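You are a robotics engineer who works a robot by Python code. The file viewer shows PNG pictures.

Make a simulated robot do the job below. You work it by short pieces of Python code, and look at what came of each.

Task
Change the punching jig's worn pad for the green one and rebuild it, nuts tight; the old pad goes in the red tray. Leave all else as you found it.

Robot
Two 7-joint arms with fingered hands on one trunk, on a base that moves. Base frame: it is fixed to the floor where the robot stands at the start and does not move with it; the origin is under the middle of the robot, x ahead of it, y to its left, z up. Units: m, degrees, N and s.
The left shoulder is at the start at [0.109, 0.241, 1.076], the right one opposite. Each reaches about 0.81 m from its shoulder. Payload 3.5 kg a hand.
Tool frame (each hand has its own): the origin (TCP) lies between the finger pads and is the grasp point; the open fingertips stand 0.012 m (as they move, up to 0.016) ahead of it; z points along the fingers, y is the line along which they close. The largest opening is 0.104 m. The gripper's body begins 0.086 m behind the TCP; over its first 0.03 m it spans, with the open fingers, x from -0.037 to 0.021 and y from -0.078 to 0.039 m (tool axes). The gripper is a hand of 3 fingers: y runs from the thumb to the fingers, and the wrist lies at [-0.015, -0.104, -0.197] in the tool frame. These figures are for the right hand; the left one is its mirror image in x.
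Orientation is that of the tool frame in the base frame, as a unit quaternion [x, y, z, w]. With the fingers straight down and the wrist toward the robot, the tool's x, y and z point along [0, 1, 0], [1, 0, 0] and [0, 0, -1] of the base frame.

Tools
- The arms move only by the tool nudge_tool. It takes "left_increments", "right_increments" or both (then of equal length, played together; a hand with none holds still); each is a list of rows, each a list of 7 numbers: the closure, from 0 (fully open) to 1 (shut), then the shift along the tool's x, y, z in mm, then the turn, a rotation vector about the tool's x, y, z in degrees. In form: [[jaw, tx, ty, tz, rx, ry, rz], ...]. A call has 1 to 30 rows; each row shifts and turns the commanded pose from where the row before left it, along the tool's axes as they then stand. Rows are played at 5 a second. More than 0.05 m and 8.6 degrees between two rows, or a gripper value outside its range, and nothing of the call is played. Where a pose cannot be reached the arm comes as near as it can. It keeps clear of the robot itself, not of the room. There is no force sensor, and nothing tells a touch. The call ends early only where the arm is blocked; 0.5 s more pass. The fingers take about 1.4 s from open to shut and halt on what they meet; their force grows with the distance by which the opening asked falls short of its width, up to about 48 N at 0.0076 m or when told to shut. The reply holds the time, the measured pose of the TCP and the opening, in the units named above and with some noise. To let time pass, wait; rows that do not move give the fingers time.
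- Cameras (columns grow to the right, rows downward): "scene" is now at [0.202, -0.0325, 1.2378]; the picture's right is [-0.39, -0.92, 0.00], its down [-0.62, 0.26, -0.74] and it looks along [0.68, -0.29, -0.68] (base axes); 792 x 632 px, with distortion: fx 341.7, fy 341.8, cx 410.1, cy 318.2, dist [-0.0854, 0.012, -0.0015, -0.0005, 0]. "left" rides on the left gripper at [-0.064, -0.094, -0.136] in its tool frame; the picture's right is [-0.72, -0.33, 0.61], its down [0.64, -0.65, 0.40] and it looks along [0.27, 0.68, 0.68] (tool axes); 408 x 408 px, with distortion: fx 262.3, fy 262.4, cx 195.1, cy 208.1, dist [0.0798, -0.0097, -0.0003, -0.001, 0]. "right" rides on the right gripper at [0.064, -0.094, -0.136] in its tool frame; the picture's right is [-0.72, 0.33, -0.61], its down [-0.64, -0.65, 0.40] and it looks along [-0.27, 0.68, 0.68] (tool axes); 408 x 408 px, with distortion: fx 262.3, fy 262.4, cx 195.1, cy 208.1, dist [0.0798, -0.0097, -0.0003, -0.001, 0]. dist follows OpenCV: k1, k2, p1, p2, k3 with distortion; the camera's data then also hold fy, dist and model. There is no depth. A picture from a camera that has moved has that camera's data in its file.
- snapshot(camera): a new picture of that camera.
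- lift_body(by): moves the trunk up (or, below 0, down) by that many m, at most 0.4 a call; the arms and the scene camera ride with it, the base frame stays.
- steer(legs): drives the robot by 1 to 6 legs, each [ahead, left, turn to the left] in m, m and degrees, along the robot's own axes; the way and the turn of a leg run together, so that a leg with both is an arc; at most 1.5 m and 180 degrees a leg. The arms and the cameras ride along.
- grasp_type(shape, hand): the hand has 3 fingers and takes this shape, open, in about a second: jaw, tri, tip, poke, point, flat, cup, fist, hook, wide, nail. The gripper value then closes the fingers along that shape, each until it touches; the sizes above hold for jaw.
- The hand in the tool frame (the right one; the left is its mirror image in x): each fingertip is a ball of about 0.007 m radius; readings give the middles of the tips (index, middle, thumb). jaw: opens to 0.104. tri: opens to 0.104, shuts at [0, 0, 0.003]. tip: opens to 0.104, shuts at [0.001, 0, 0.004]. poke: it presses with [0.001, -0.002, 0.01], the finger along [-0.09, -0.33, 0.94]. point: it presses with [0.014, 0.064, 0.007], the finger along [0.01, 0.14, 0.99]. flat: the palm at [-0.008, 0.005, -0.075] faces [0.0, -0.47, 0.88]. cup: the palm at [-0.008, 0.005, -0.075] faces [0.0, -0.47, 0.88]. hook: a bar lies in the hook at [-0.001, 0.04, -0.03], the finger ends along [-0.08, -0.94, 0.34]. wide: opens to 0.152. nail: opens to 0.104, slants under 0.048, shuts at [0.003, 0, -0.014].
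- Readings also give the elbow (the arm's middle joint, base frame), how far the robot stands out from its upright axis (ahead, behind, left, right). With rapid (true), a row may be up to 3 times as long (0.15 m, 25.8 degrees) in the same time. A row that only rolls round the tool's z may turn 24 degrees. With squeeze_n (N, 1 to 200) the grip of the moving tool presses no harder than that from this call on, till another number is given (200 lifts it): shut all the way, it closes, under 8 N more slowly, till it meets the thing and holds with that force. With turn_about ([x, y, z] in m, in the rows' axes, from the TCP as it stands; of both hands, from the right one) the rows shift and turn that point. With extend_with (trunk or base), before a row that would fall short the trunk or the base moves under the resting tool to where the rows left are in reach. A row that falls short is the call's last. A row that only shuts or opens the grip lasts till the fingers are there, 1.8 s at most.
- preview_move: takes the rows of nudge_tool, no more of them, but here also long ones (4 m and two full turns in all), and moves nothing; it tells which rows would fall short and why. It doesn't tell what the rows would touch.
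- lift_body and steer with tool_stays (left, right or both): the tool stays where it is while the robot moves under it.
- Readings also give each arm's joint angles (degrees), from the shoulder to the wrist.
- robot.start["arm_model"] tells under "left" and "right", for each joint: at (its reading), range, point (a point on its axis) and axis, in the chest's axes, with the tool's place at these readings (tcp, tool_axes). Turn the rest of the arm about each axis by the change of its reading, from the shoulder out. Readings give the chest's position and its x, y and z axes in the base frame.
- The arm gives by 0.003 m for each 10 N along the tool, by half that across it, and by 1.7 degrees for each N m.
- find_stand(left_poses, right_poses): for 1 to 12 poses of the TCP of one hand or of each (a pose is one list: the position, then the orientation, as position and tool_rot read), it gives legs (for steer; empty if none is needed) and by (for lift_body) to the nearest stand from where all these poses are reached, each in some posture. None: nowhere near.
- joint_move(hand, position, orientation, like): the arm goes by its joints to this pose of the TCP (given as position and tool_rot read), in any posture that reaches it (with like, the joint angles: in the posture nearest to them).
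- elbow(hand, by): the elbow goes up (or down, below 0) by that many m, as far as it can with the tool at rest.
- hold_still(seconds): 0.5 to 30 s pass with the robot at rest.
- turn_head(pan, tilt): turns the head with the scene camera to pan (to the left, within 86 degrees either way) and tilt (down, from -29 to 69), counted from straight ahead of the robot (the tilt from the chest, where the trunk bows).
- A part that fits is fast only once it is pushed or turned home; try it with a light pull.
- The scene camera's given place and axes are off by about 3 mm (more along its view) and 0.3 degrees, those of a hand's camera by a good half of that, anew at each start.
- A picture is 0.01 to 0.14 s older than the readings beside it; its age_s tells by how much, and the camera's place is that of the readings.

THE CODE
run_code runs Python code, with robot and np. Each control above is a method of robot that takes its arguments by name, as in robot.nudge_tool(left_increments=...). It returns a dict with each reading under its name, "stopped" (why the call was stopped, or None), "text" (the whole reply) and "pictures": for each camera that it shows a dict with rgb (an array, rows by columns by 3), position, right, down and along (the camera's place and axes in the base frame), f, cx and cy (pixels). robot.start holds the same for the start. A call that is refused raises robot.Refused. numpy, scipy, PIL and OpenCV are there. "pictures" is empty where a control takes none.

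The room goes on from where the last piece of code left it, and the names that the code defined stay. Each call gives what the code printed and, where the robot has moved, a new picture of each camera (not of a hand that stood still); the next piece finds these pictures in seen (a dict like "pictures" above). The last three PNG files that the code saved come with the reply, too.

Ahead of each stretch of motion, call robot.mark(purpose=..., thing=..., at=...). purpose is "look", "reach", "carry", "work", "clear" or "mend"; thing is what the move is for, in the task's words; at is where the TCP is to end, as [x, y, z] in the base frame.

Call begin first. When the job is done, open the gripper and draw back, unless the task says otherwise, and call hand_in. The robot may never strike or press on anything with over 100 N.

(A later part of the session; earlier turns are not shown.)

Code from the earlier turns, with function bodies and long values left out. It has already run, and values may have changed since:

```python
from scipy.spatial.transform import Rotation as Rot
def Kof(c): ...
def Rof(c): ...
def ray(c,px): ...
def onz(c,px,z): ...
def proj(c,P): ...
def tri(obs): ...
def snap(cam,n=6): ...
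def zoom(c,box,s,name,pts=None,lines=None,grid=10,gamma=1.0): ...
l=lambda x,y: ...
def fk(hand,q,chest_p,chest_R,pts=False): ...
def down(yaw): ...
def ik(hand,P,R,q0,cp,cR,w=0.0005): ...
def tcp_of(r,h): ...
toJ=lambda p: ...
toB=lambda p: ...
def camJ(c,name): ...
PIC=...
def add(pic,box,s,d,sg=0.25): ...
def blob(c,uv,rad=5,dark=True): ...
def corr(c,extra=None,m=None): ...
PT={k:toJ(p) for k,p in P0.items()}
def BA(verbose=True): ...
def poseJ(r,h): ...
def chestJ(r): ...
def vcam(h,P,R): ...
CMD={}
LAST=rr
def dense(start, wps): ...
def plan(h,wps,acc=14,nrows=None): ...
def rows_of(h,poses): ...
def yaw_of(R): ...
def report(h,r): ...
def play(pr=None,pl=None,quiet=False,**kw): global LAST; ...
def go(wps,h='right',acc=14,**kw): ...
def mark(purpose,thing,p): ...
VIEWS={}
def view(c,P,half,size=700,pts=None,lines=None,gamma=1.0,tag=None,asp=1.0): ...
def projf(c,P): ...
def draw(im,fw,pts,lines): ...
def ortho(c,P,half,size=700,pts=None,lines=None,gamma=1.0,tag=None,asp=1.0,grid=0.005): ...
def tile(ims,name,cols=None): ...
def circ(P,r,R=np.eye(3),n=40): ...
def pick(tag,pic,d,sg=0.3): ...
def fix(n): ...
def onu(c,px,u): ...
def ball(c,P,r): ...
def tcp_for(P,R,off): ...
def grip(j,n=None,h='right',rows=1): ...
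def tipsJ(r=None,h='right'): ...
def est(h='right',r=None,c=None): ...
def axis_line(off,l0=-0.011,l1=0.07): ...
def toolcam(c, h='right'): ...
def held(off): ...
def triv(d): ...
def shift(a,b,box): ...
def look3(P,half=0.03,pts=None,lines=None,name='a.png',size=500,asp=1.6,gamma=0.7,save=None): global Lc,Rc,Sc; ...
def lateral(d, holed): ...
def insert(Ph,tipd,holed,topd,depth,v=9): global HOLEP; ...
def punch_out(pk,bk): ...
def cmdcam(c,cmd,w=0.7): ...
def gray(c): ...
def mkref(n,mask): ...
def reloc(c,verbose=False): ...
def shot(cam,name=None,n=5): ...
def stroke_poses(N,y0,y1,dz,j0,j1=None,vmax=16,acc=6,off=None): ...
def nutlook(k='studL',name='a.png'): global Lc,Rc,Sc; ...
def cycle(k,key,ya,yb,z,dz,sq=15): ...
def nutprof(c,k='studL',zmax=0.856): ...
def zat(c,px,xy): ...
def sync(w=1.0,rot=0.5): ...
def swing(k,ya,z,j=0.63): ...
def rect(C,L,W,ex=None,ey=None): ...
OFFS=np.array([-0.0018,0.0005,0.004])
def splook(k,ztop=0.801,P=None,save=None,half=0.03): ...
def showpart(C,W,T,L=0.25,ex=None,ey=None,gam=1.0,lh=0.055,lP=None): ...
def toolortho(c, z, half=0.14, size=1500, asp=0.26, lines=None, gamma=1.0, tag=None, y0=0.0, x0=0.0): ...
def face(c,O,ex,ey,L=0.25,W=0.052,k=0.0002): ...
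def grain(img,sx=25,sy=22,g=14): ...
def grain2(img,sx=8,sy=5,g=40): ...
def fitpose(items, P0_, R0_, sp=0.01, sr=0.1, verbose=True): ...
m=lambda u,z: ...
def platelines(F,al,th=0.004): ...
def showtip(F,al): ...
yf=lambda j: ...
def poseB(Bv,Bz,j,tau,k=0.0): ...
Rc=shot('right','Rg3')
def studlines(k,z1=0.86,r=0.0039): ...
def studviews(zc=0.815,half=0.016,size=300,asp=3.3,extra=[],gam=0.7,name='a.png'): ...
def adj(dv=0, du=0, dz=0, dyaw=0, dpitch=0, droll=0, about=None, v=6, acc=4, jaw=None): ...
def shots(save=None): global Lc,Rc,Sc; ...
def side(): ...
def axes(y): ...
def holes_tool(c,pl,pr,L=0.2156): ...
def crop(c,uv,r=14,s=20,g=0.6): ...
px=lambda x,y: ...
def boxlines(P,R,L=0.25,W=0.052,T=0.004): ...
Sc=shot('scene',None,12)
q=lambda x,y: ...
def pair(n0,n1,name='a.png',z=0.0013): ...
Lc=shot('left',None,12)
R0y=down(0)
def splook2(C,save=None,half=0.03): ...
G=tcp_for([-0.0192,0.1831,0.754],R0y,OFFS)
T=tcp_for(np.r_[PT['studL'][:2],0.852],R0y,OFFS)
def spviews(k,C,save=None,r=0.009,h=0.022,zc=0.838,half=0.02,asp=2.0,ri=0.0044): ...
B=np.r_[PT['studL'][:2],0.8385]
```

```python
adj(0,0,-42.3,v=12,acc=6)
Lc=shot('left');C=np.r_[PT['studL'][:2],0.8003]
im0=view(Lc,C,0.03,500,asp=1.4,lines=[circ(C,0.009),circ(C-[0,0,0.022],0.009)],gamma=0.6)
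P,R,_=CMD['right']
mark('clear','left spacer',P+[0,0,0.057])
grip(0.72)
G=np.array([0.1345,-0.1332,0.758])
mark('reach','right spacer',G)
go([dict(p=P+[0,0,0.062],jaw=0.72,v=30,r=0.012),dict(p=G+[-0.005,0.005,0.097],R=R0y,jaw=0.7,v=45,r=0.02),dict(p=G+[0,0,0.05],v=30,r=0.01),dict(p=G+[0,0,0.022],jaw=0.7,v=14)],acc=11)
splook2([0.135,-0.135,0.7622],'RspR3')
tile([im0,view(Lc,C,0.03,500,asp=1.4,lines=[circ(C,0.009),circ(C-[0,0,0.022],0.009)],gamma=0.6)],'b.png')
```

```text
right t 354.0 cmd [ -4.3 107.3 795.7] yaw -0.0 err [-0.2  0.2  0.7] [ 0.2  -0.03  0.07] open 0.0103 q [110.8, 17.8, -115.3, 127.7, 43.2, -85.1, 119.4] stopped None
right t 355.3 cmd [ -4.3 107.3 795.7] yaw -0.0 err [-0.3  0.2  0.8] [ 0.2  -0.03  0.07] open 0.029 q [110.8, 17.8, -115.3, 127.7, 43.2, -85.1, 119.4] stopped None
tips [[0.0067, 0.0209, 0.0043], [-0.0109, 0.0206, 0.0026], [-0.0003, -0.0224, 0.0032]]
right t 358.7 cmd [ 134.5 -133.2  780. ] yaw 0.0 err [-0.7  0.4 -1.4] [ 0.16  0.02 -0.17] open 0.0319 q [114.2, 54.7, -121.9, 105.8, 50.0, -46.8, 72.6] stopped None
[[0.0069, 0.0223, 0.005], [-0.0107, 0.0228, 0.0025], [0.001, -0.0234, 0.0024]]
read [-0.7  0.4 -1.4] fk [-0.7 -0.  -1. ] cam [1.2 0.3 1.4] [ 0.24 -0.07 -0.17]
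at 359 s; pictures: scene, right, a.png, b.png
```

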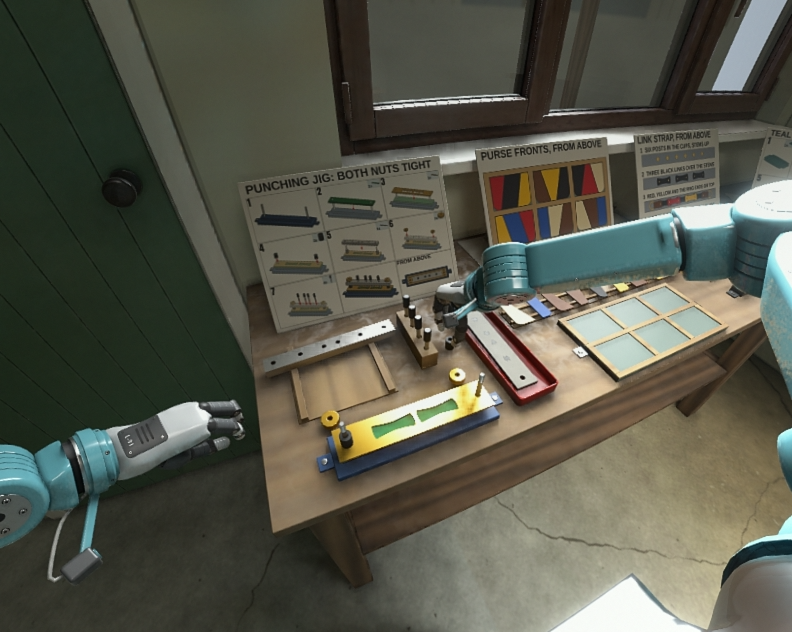

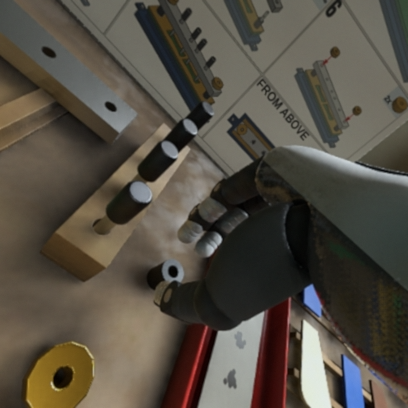

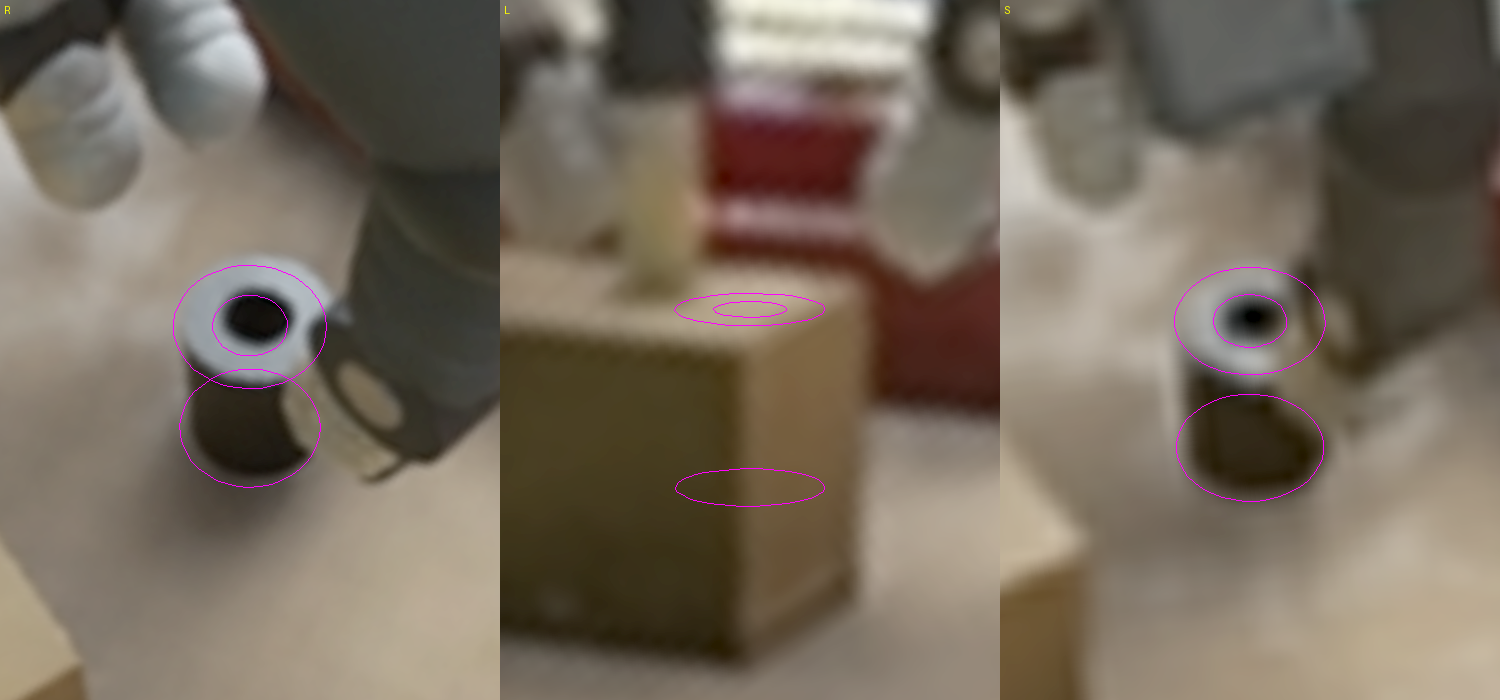

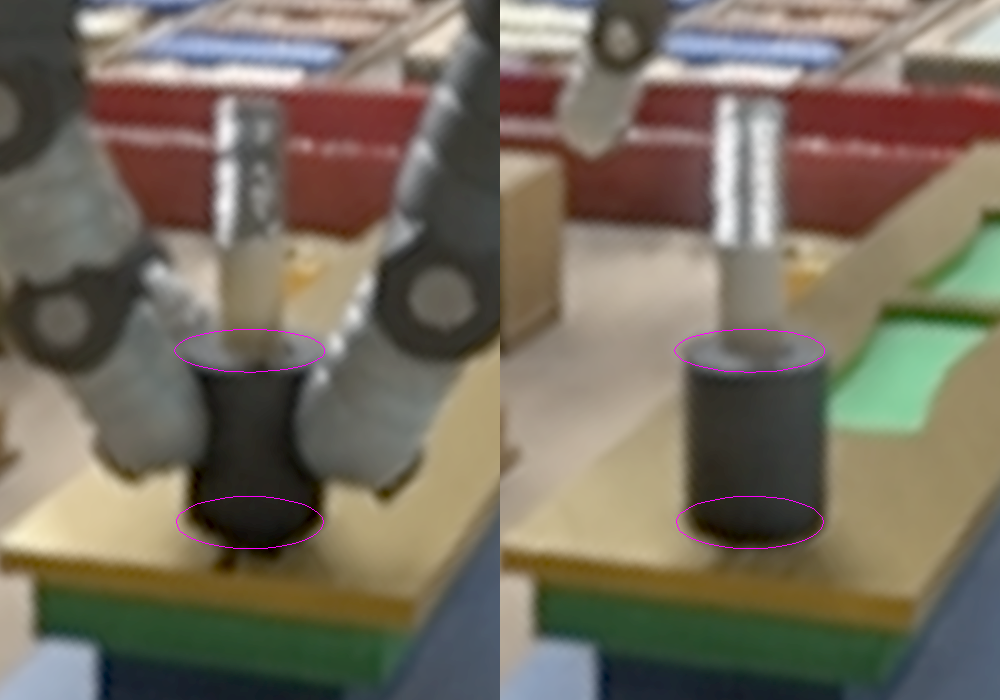

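```python
a=onz(Rc,VIEWS['R'][1](257,315),0.7627);b=onz(Sc,VIEWS['S'][1](251,317),0.7622);print(a,b)
C=(a+b)/2
G=tcp_for(np.r_[C[:2],0.7543],R0y,OFFS)
go([dict(p=G,jaw=0.74,v=12)],acc=7)
grip(1.0,10,rows=2)
c=shot('right','RspR4')
Rt=down(0)@Rot.from_rotvec([-2.5,0,0],degrees=True).as_matrix()
offB=np.array([-0.0011,-0.0001,0.0177])   # spacer's lower end in the tool, as on the left
T=tcp_for(np.r_[PT['studR'][:2],0.837],Rt,offB)
mark('carry','right spacer',T-[0,0,0.059])
if LAST['right_opening']>0.007:
    go([dict(p=G+[-0.004,0,0.07],v=30,r=0.02),dict(p=np.r_[(G*0.55+T*0.45)[:2],0.866],R=Rt,v=32,r=0.02),dict(p=T+[0,0,0.009],v=22,r=0.005),dict(p=T,v=8)],acc=9)
spviews('studR',np.r_[PT['studR'][:2],0.859],'RspR5')
```

```text
[ 0.1355 -0.1363  0.7627] [ 0.1355 -0.1354  0.7622]
right t 359.9 cmd [ 135.  -134.1  758.3] yaw 0.0 err [ 0.4  0.9 -0.9] [ 0.16  0.02 -0.17] open 0.0284 q [110.6, 53.9, -121.5, 104.0, 46.6, -45.1, 74.6] stopped None
right t 361.4 cmd [ 135.  -134.1  758.3] yaw 0.0 err [ 0.4  1.  -0.8] [ 0.16  0.02 -0.17] open 0.0122 q [110.7, 53.9, -121.6, 104.0, 46.6, -45.2, 74.6] stopped None
tips [[0.0064, 0.0107, 0.0043], [-0.011, 0.012, 0.0037], [-0.0007, -0.014, 0.0021]]
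right t 364.2 cmd [  -6.6 -107.9  854.7] yaw 0.0 err [ 1.1 -0.1  0.9] [-0.27  0.35 -0.26] open 0.0092 q [124.2, 72.1, -119.0, 143.7, 45.8, -69.7, 81.7] stopped None
read [ 1.1 -0.1  0.9] fk [0.8 0.1 0.7] cam [2.4 1.4 1.5] [-0.1   0.38 -0.25]
[[0.006, 0.0075, 0.0035], [-0.012, 0.0125, 0.0038], [0.0011, -0.0132, 0.0027]]
at 364 s; pictures: scene, right, a.png
```

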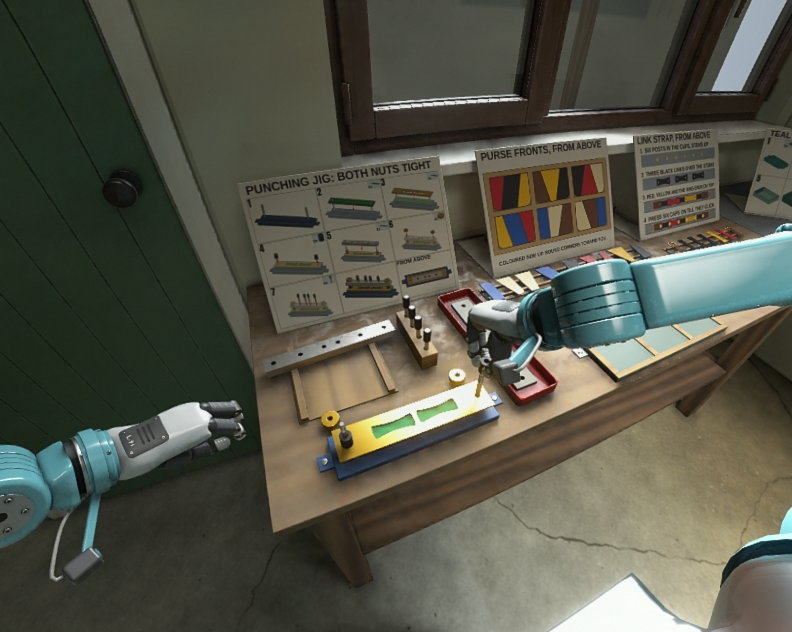

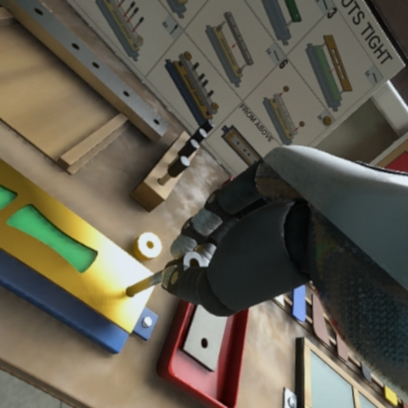

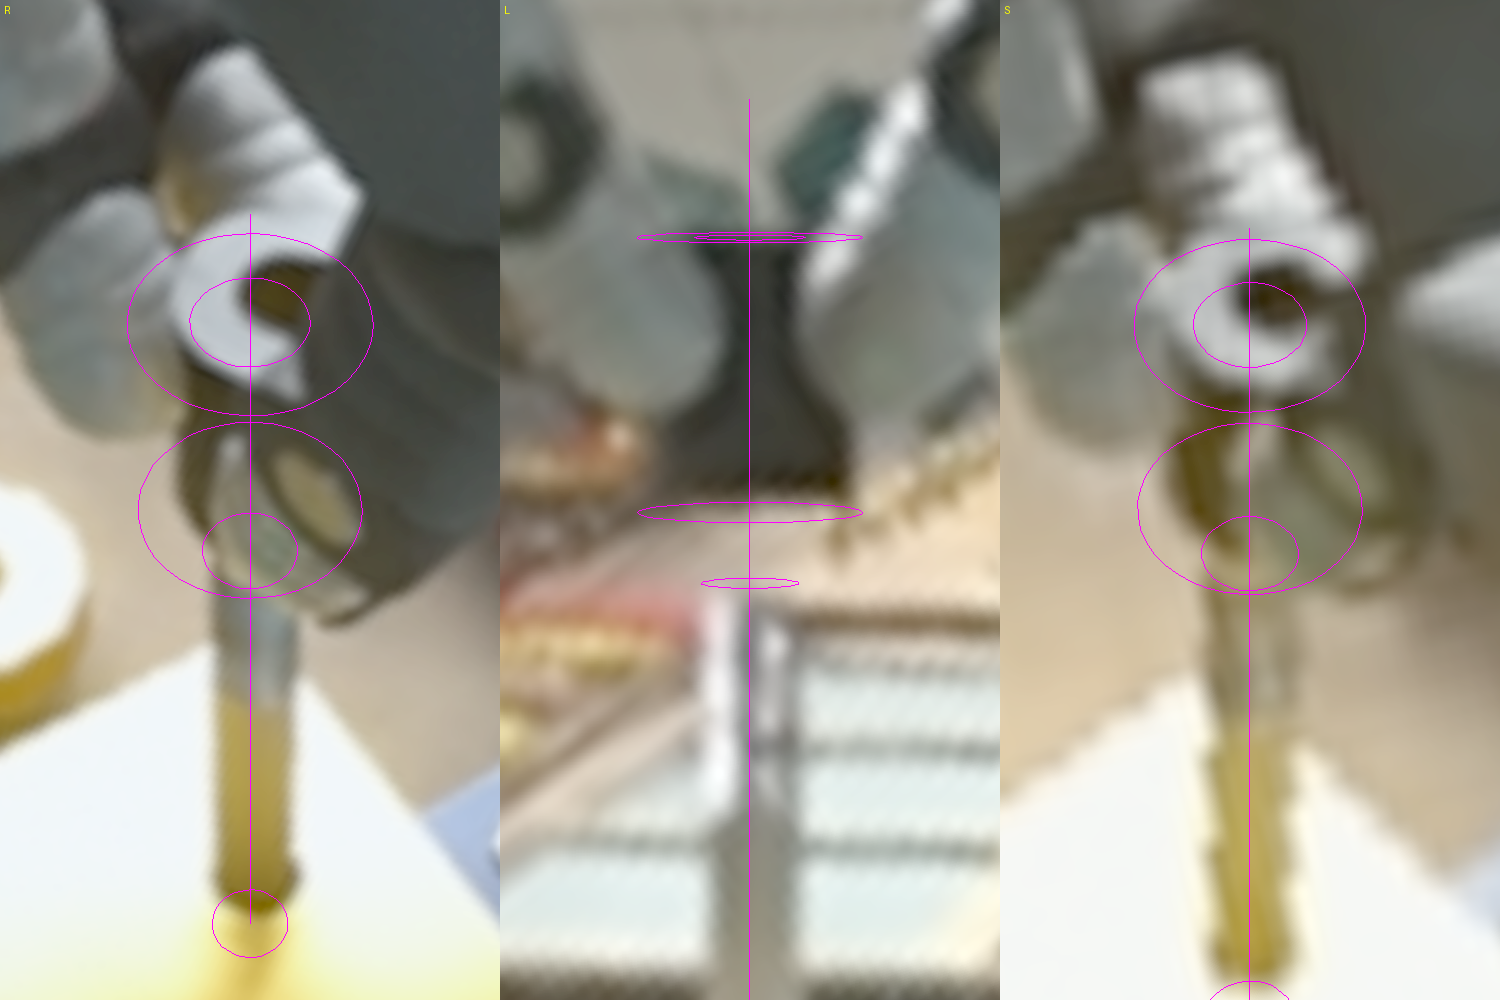

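```python
adj(-0.9,3.7,-5,v=6)
spviews('studR',np.r_[PT['studR'][:2],0.855],'RspR6')
tile([crop(PIC[n],(190,258),30,8,1.0) for n in('RspL3','RspR4','RspR5','RspR6')],'b.png',2)
```

```text
right t 365.3 cmd [  -7.5 -104.2  849.7] yaw 0.0 err [ 0.2 -0.5 -0.6] [-0.27  0.35 -0.26] open 0.0092 q [123.8, 70.8, -120.2, 143.8, 44.2, -69.6, 83.7] stopped None
read [ 0.2 -0.5 -0.6] fk [ 0.8  0.8 -0.2] cam [0.9 2.3 0.7] [-0.09  0.41 -0.17]
[[0.006, 0.0075, 0.0035], [-0.012, 0.0125, 0.0038], [0.0011, -0.0132, 0.0027]]
at 365 s; pictures: scene, right, a.png, b.png
```

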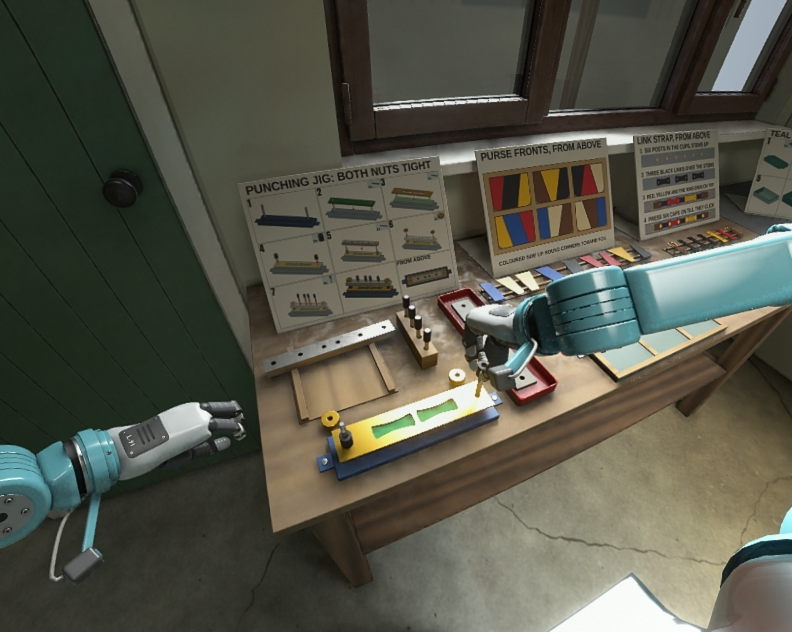

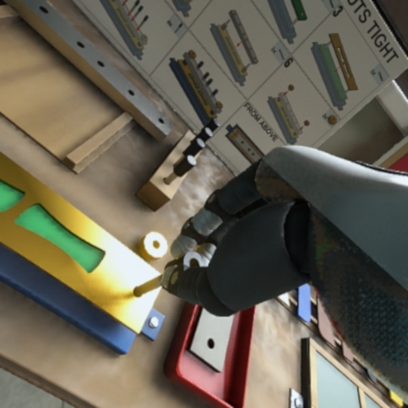

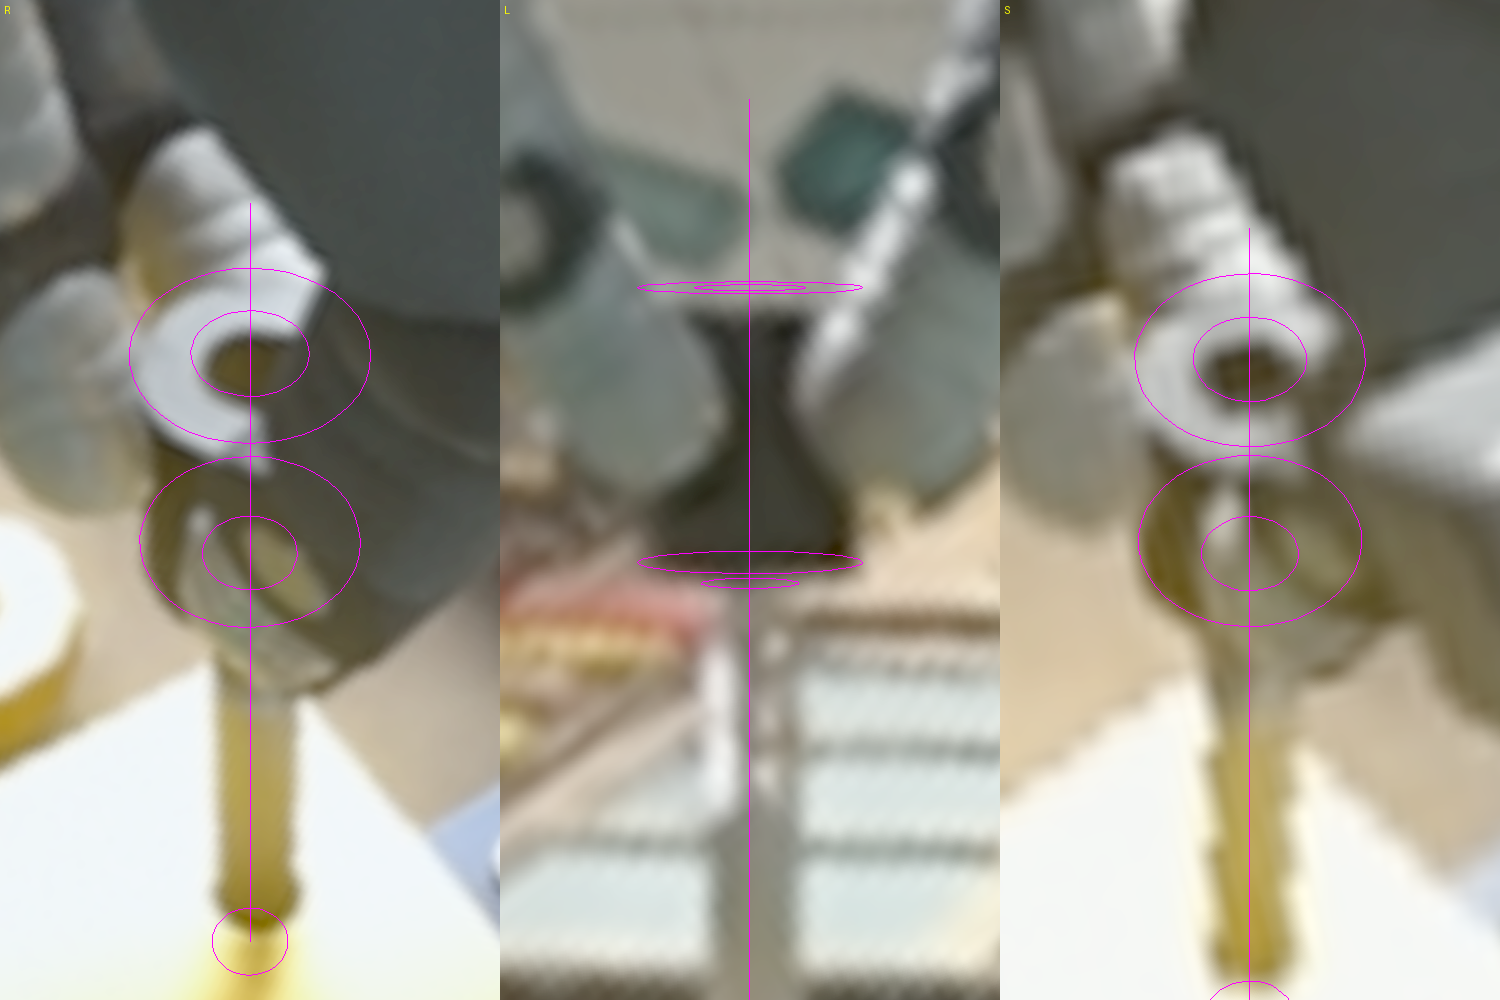

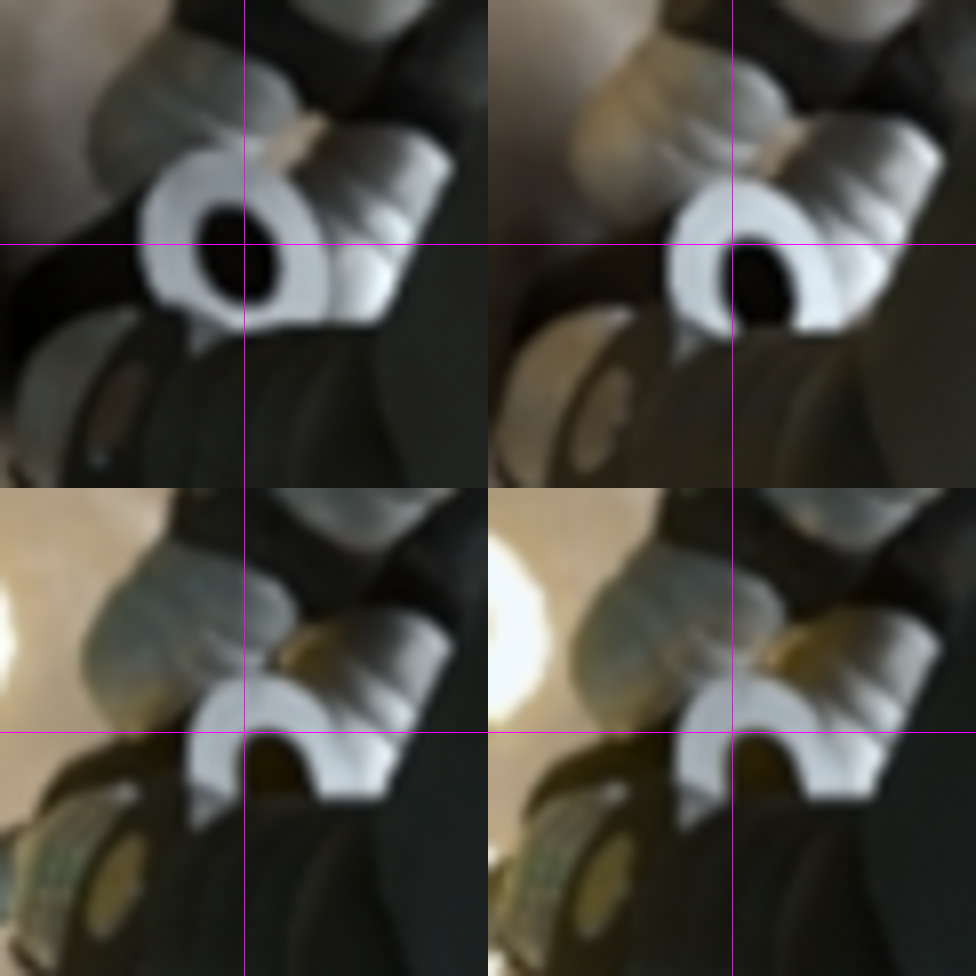

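```python
adj(-0.4,0,-13,v=4)
spviews('studR',np.r_[PT['studR'][:2],0.8405],'RspR7',zc=0.828)
```

```text
right t 366.5 cmd [  -7.9 -104.2  836.7] yaw 0.0 err [ 1.1 -0.4  1.2] [-0.27  0.35 -0.26] open 0.0089 q [121.5, 70.6, -121.0, 143.6, 41.1, -69.0, 85.0] stopped None
read [ 1.1 -0.4  1.2] fk [-0.2  0.6  0.4] cam [0.7 1.4 2.7] [-0.04  0.43 -0.25]
[[0.0061, 0.0081, 0.0045], [-0.012, 0.0125, 0.0038], [0.0, -0.0129, 0.0033]]
at 367 s; pictures: scene, right, a.png
```

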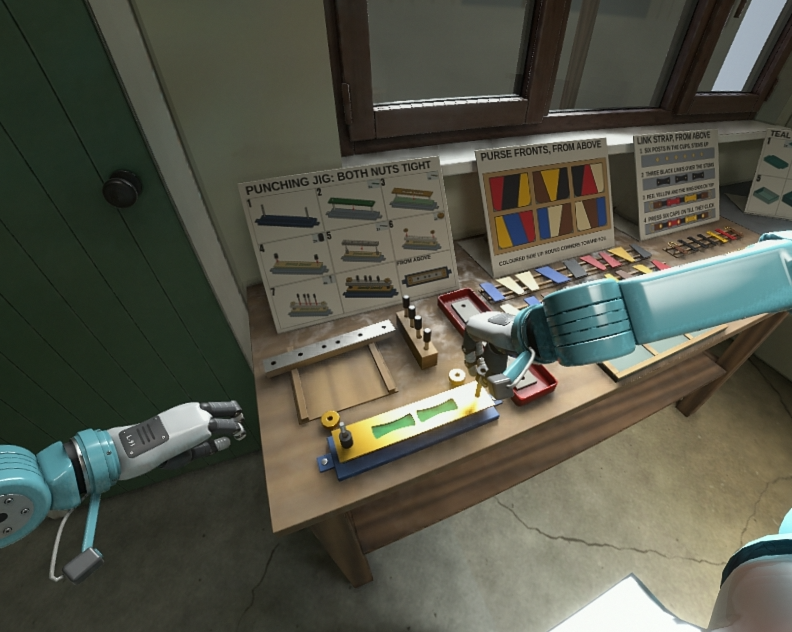

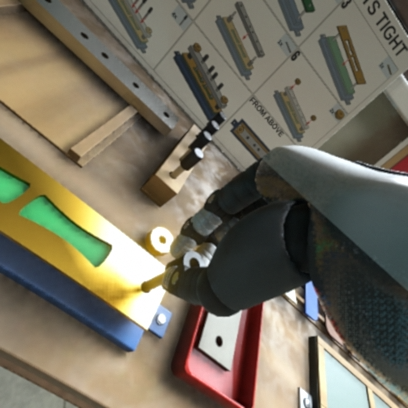

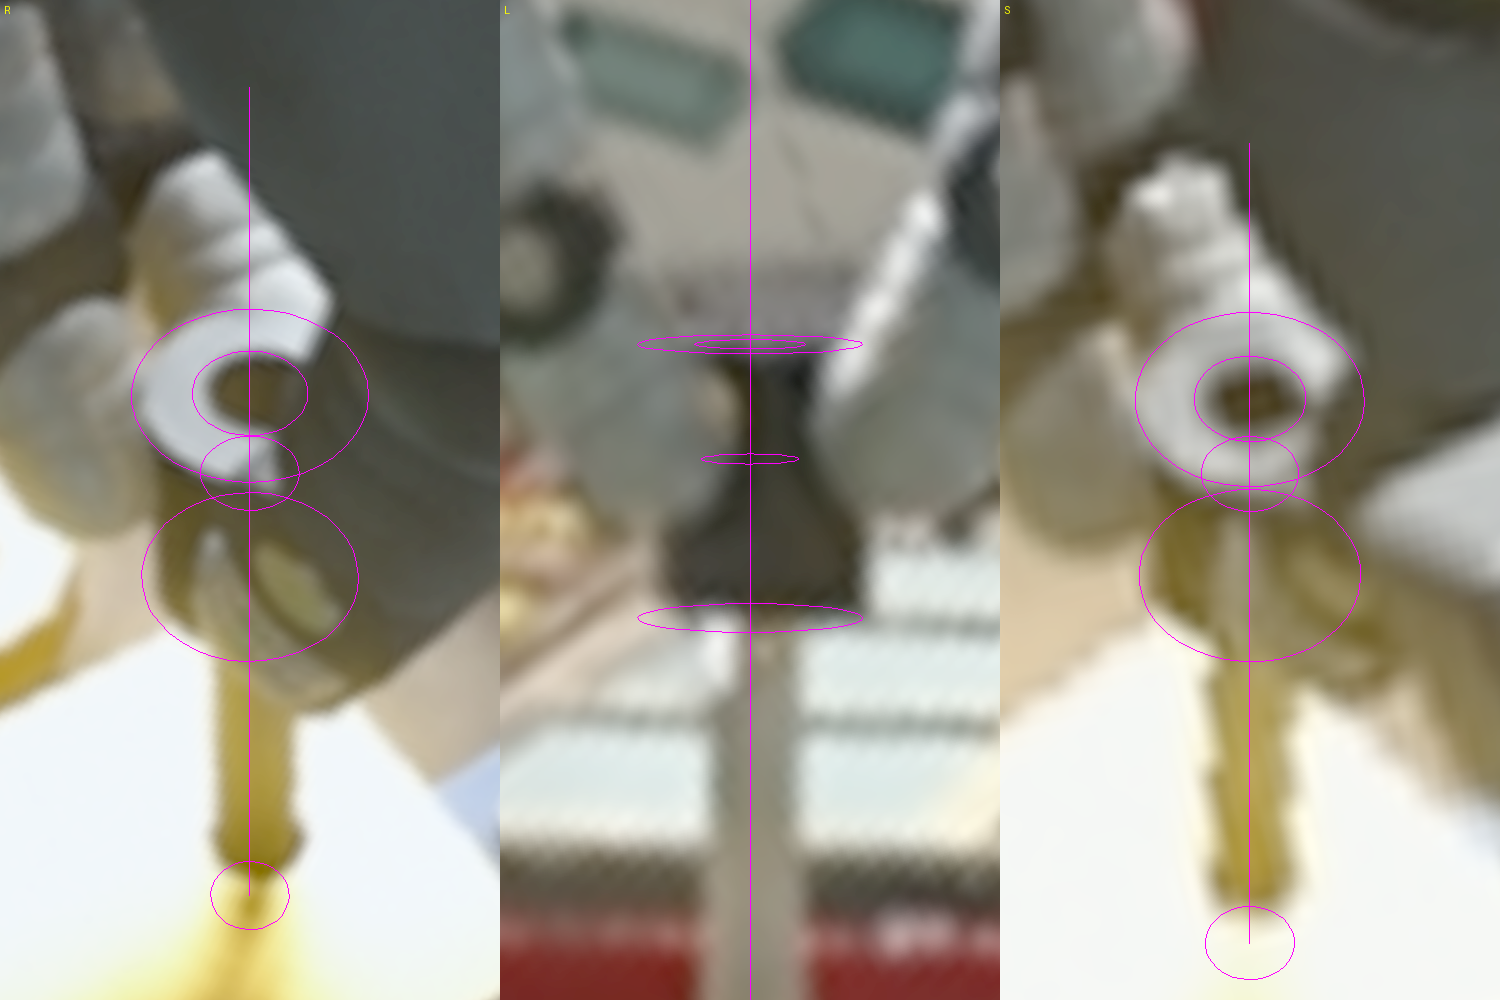

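```python
Cb=np.array([0.2053,0.0805,0.771]);YBr=2.9;exb,eyb=axes(YBr)
adj(0.4,0,-40.4,v=12,acc=6)
shots()
C=np.r_[PT['studR'][:2],0.8003]
tile([view(c,C,0.03,500,asp=1.2,lines=[circ(C,0.009),circ(C-[0,0,0.022],0.009)],gamma=0.6) for c in(Lc,Sc)],'c.png')
showpart(Cb,0.032,0.0155,ex=exb,ey=eyb,lP=Cb+[0,-0.06,0],lh=0.06)
```

```text
right t 368.0 cmd [  -7.5 -104.2  796.3] yaw 0.0 err [0.5 0.3 0.2] [-0.27  0.35 -0.26] open 0.0089 q [113.7, 68.6, -123.0, 141.0, 31.3, -66.7, 89.4] stopped None
read [0.5 0.3 0.2] fk [ 0.2  0.9 -0.2] cam [1.8 1.9 1. ] [-0.2   0.49 -0.26]
[[0.0061, 0.0081, 0.0045], [-0.012, 0.0125, 0.0038], [-0.0004, -0.012, 0.0034]]
at 368 s; pictures: scene, right, c.png, a.png, b.png
```

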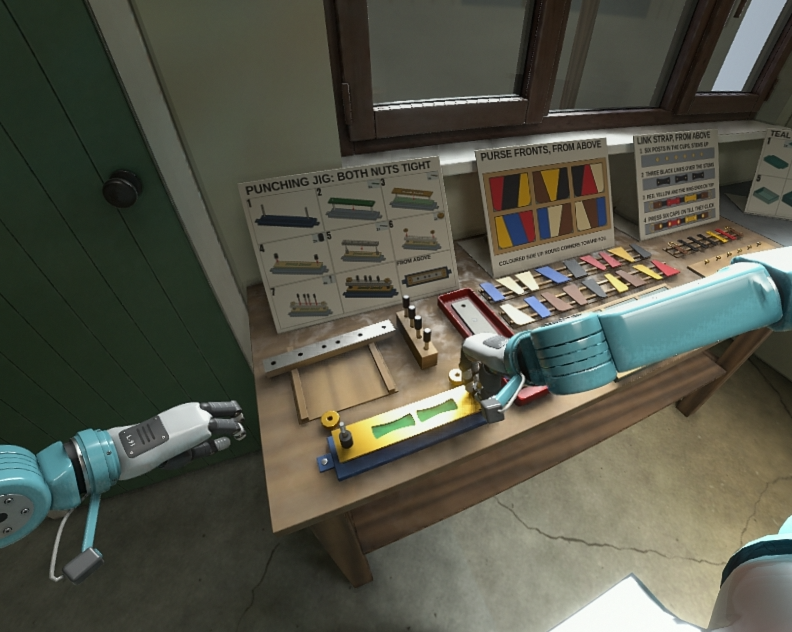

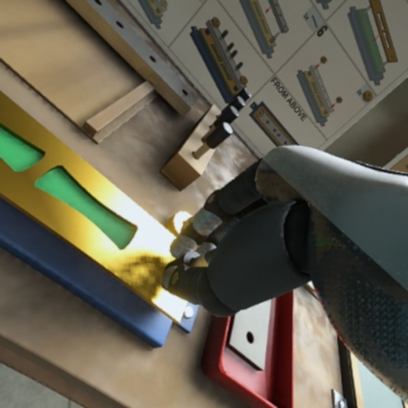

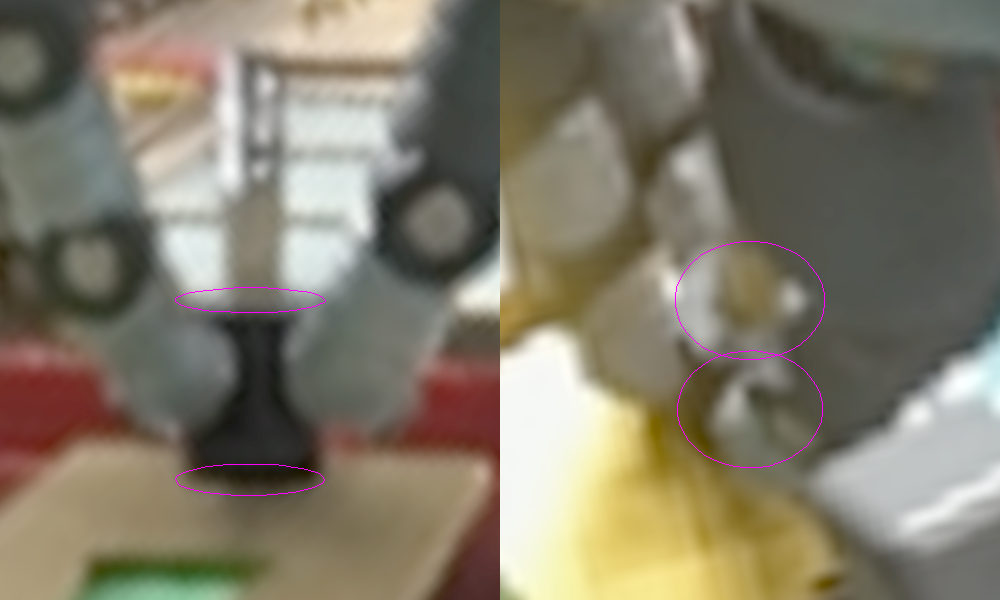

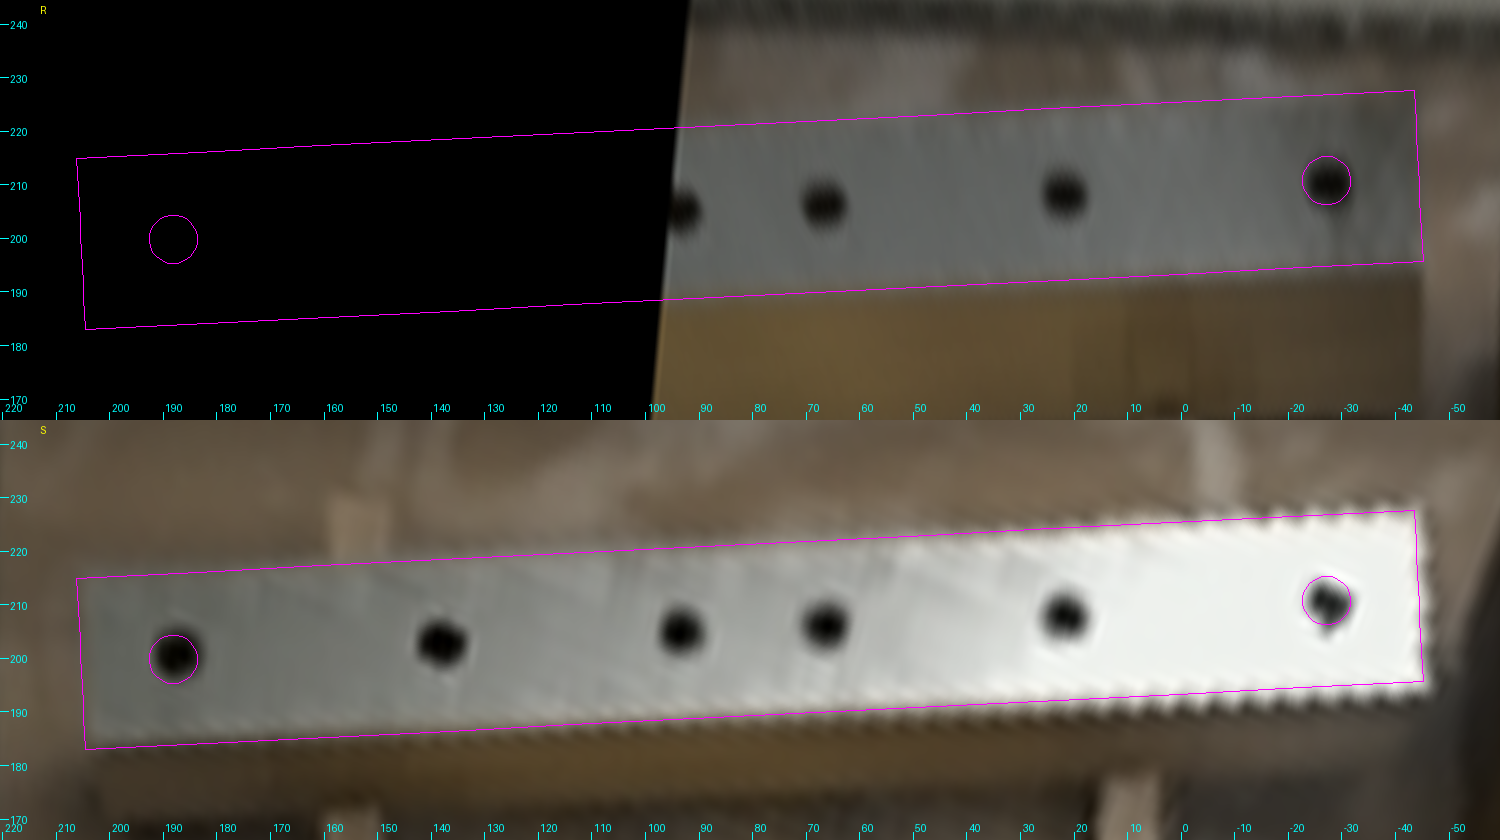

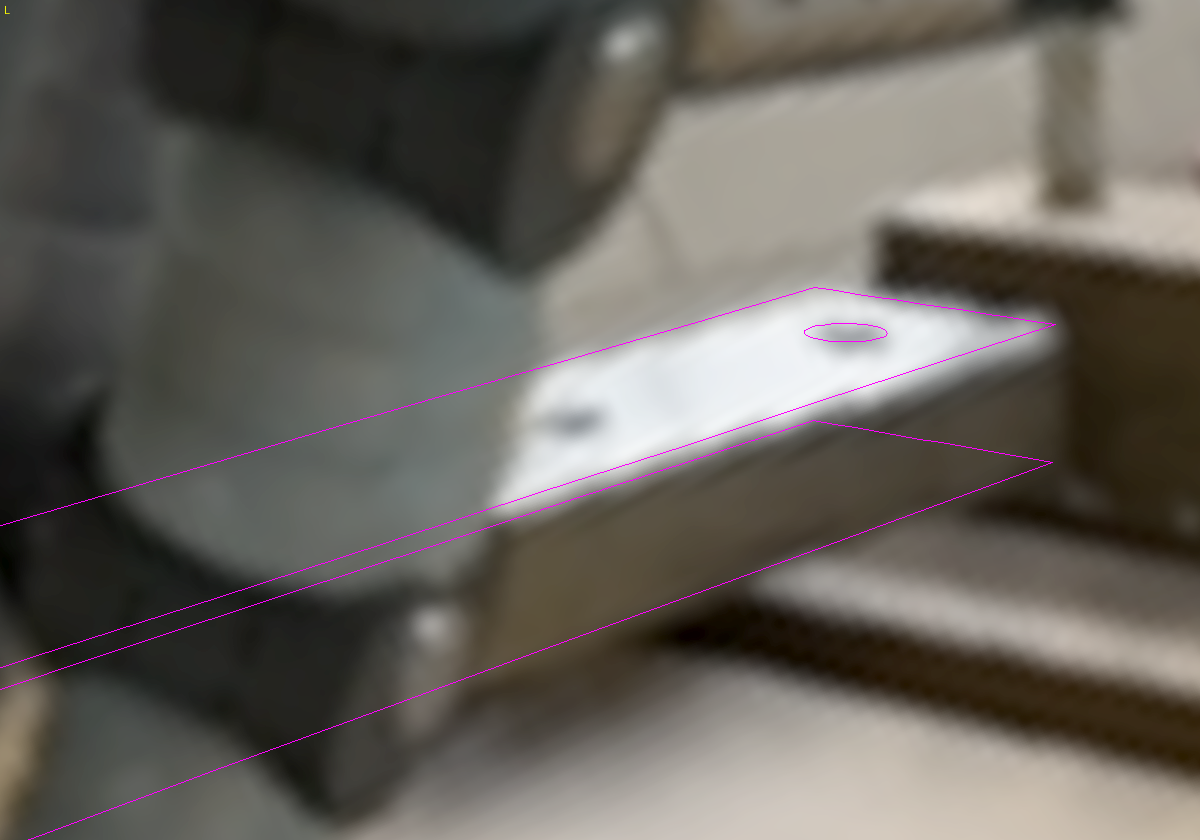

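```python
P,R,_=CMD['right']
mark('clear','right spacer',P+[0,0,0.057])
grip(0.72)
Cb=np.array([0.2054,0.0800,0.7707]);YBr=2.6;exb,eyb=axes(YBr)
Rb=down(YBr)@Rot.from_rotvec([-1.1,0,0],degrees=True).as_matrix()
offBar=np.array([-0.0007,-0.0005,-0.0037])
G=tcp_for(Cb,Rb,offBar)
mark('reach','bar',G)
go([dict(p=P+[0,0,0.060],jaw=0.72,v=30,r=0.012),dict(p=np.array([0.10,0.02,0.856]),R=Rb,jaw=0.58,v=45,r=0.04),dict(p=G+[-0.004,-0.003,0.045],jaw=0.56,v=35,r=0.015),dict(p=G+[0,0,0.015],jaw=0.56,v=16,r=0.003),dict(p=G,jaw=0.58,v=10)],acc=11)
shots('Rbar4')
showpart(Cb,0.032,0.0155,ex=exb,ey=eyb,lP=Cb+[0,-0.06,0],lh=0.06)
tile([view(c,C,0.03,500,asp=1.2,lines=[circ(C,0.009),circ(C-[0,0,0.022],0.009)],gamma=0.6) for c in(Lc,Sc)],'b.png')
```

```text
right t 369.4 cmd [  -7.5 -104.2  796.3] yaw 0.0 err [0.4 0.4 0.5] [-0.18  0.28 -0.17] open 0.0296 q [113.7, 68.6, -123.0, 141.0, 31.3, -66.7, 89.4] stopped None
tips [[0.0061, 0.0214, 0.0043], [-0.0102, 0.0212, 0.0023], [-0.0005, -0.0212, 0.0033]]
right t 373.0 cmd [205.9  80.7 767. ] yaw 2.6 err [-0.4 -0.8  0.6] [-0.18  0.18 -0.08] open 0.0444 q [103.6, 16.6, -111.3, 77.8, 53.7, -54.1, 78.0] stopped None
read [-0.4 -0.8  0.6] fk [-0.   0.6  0.1] cam [-0.8  1.1  0.5] [-0.17  0.16 -0.03]
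[[0.0057, 0.0291, 0.0039], [-0.0114, 0.0294, 0.0034], [0.0003, -0.0297, 0.0028]]
at 373 s; pictures: scene, right, a.png, b.png
```

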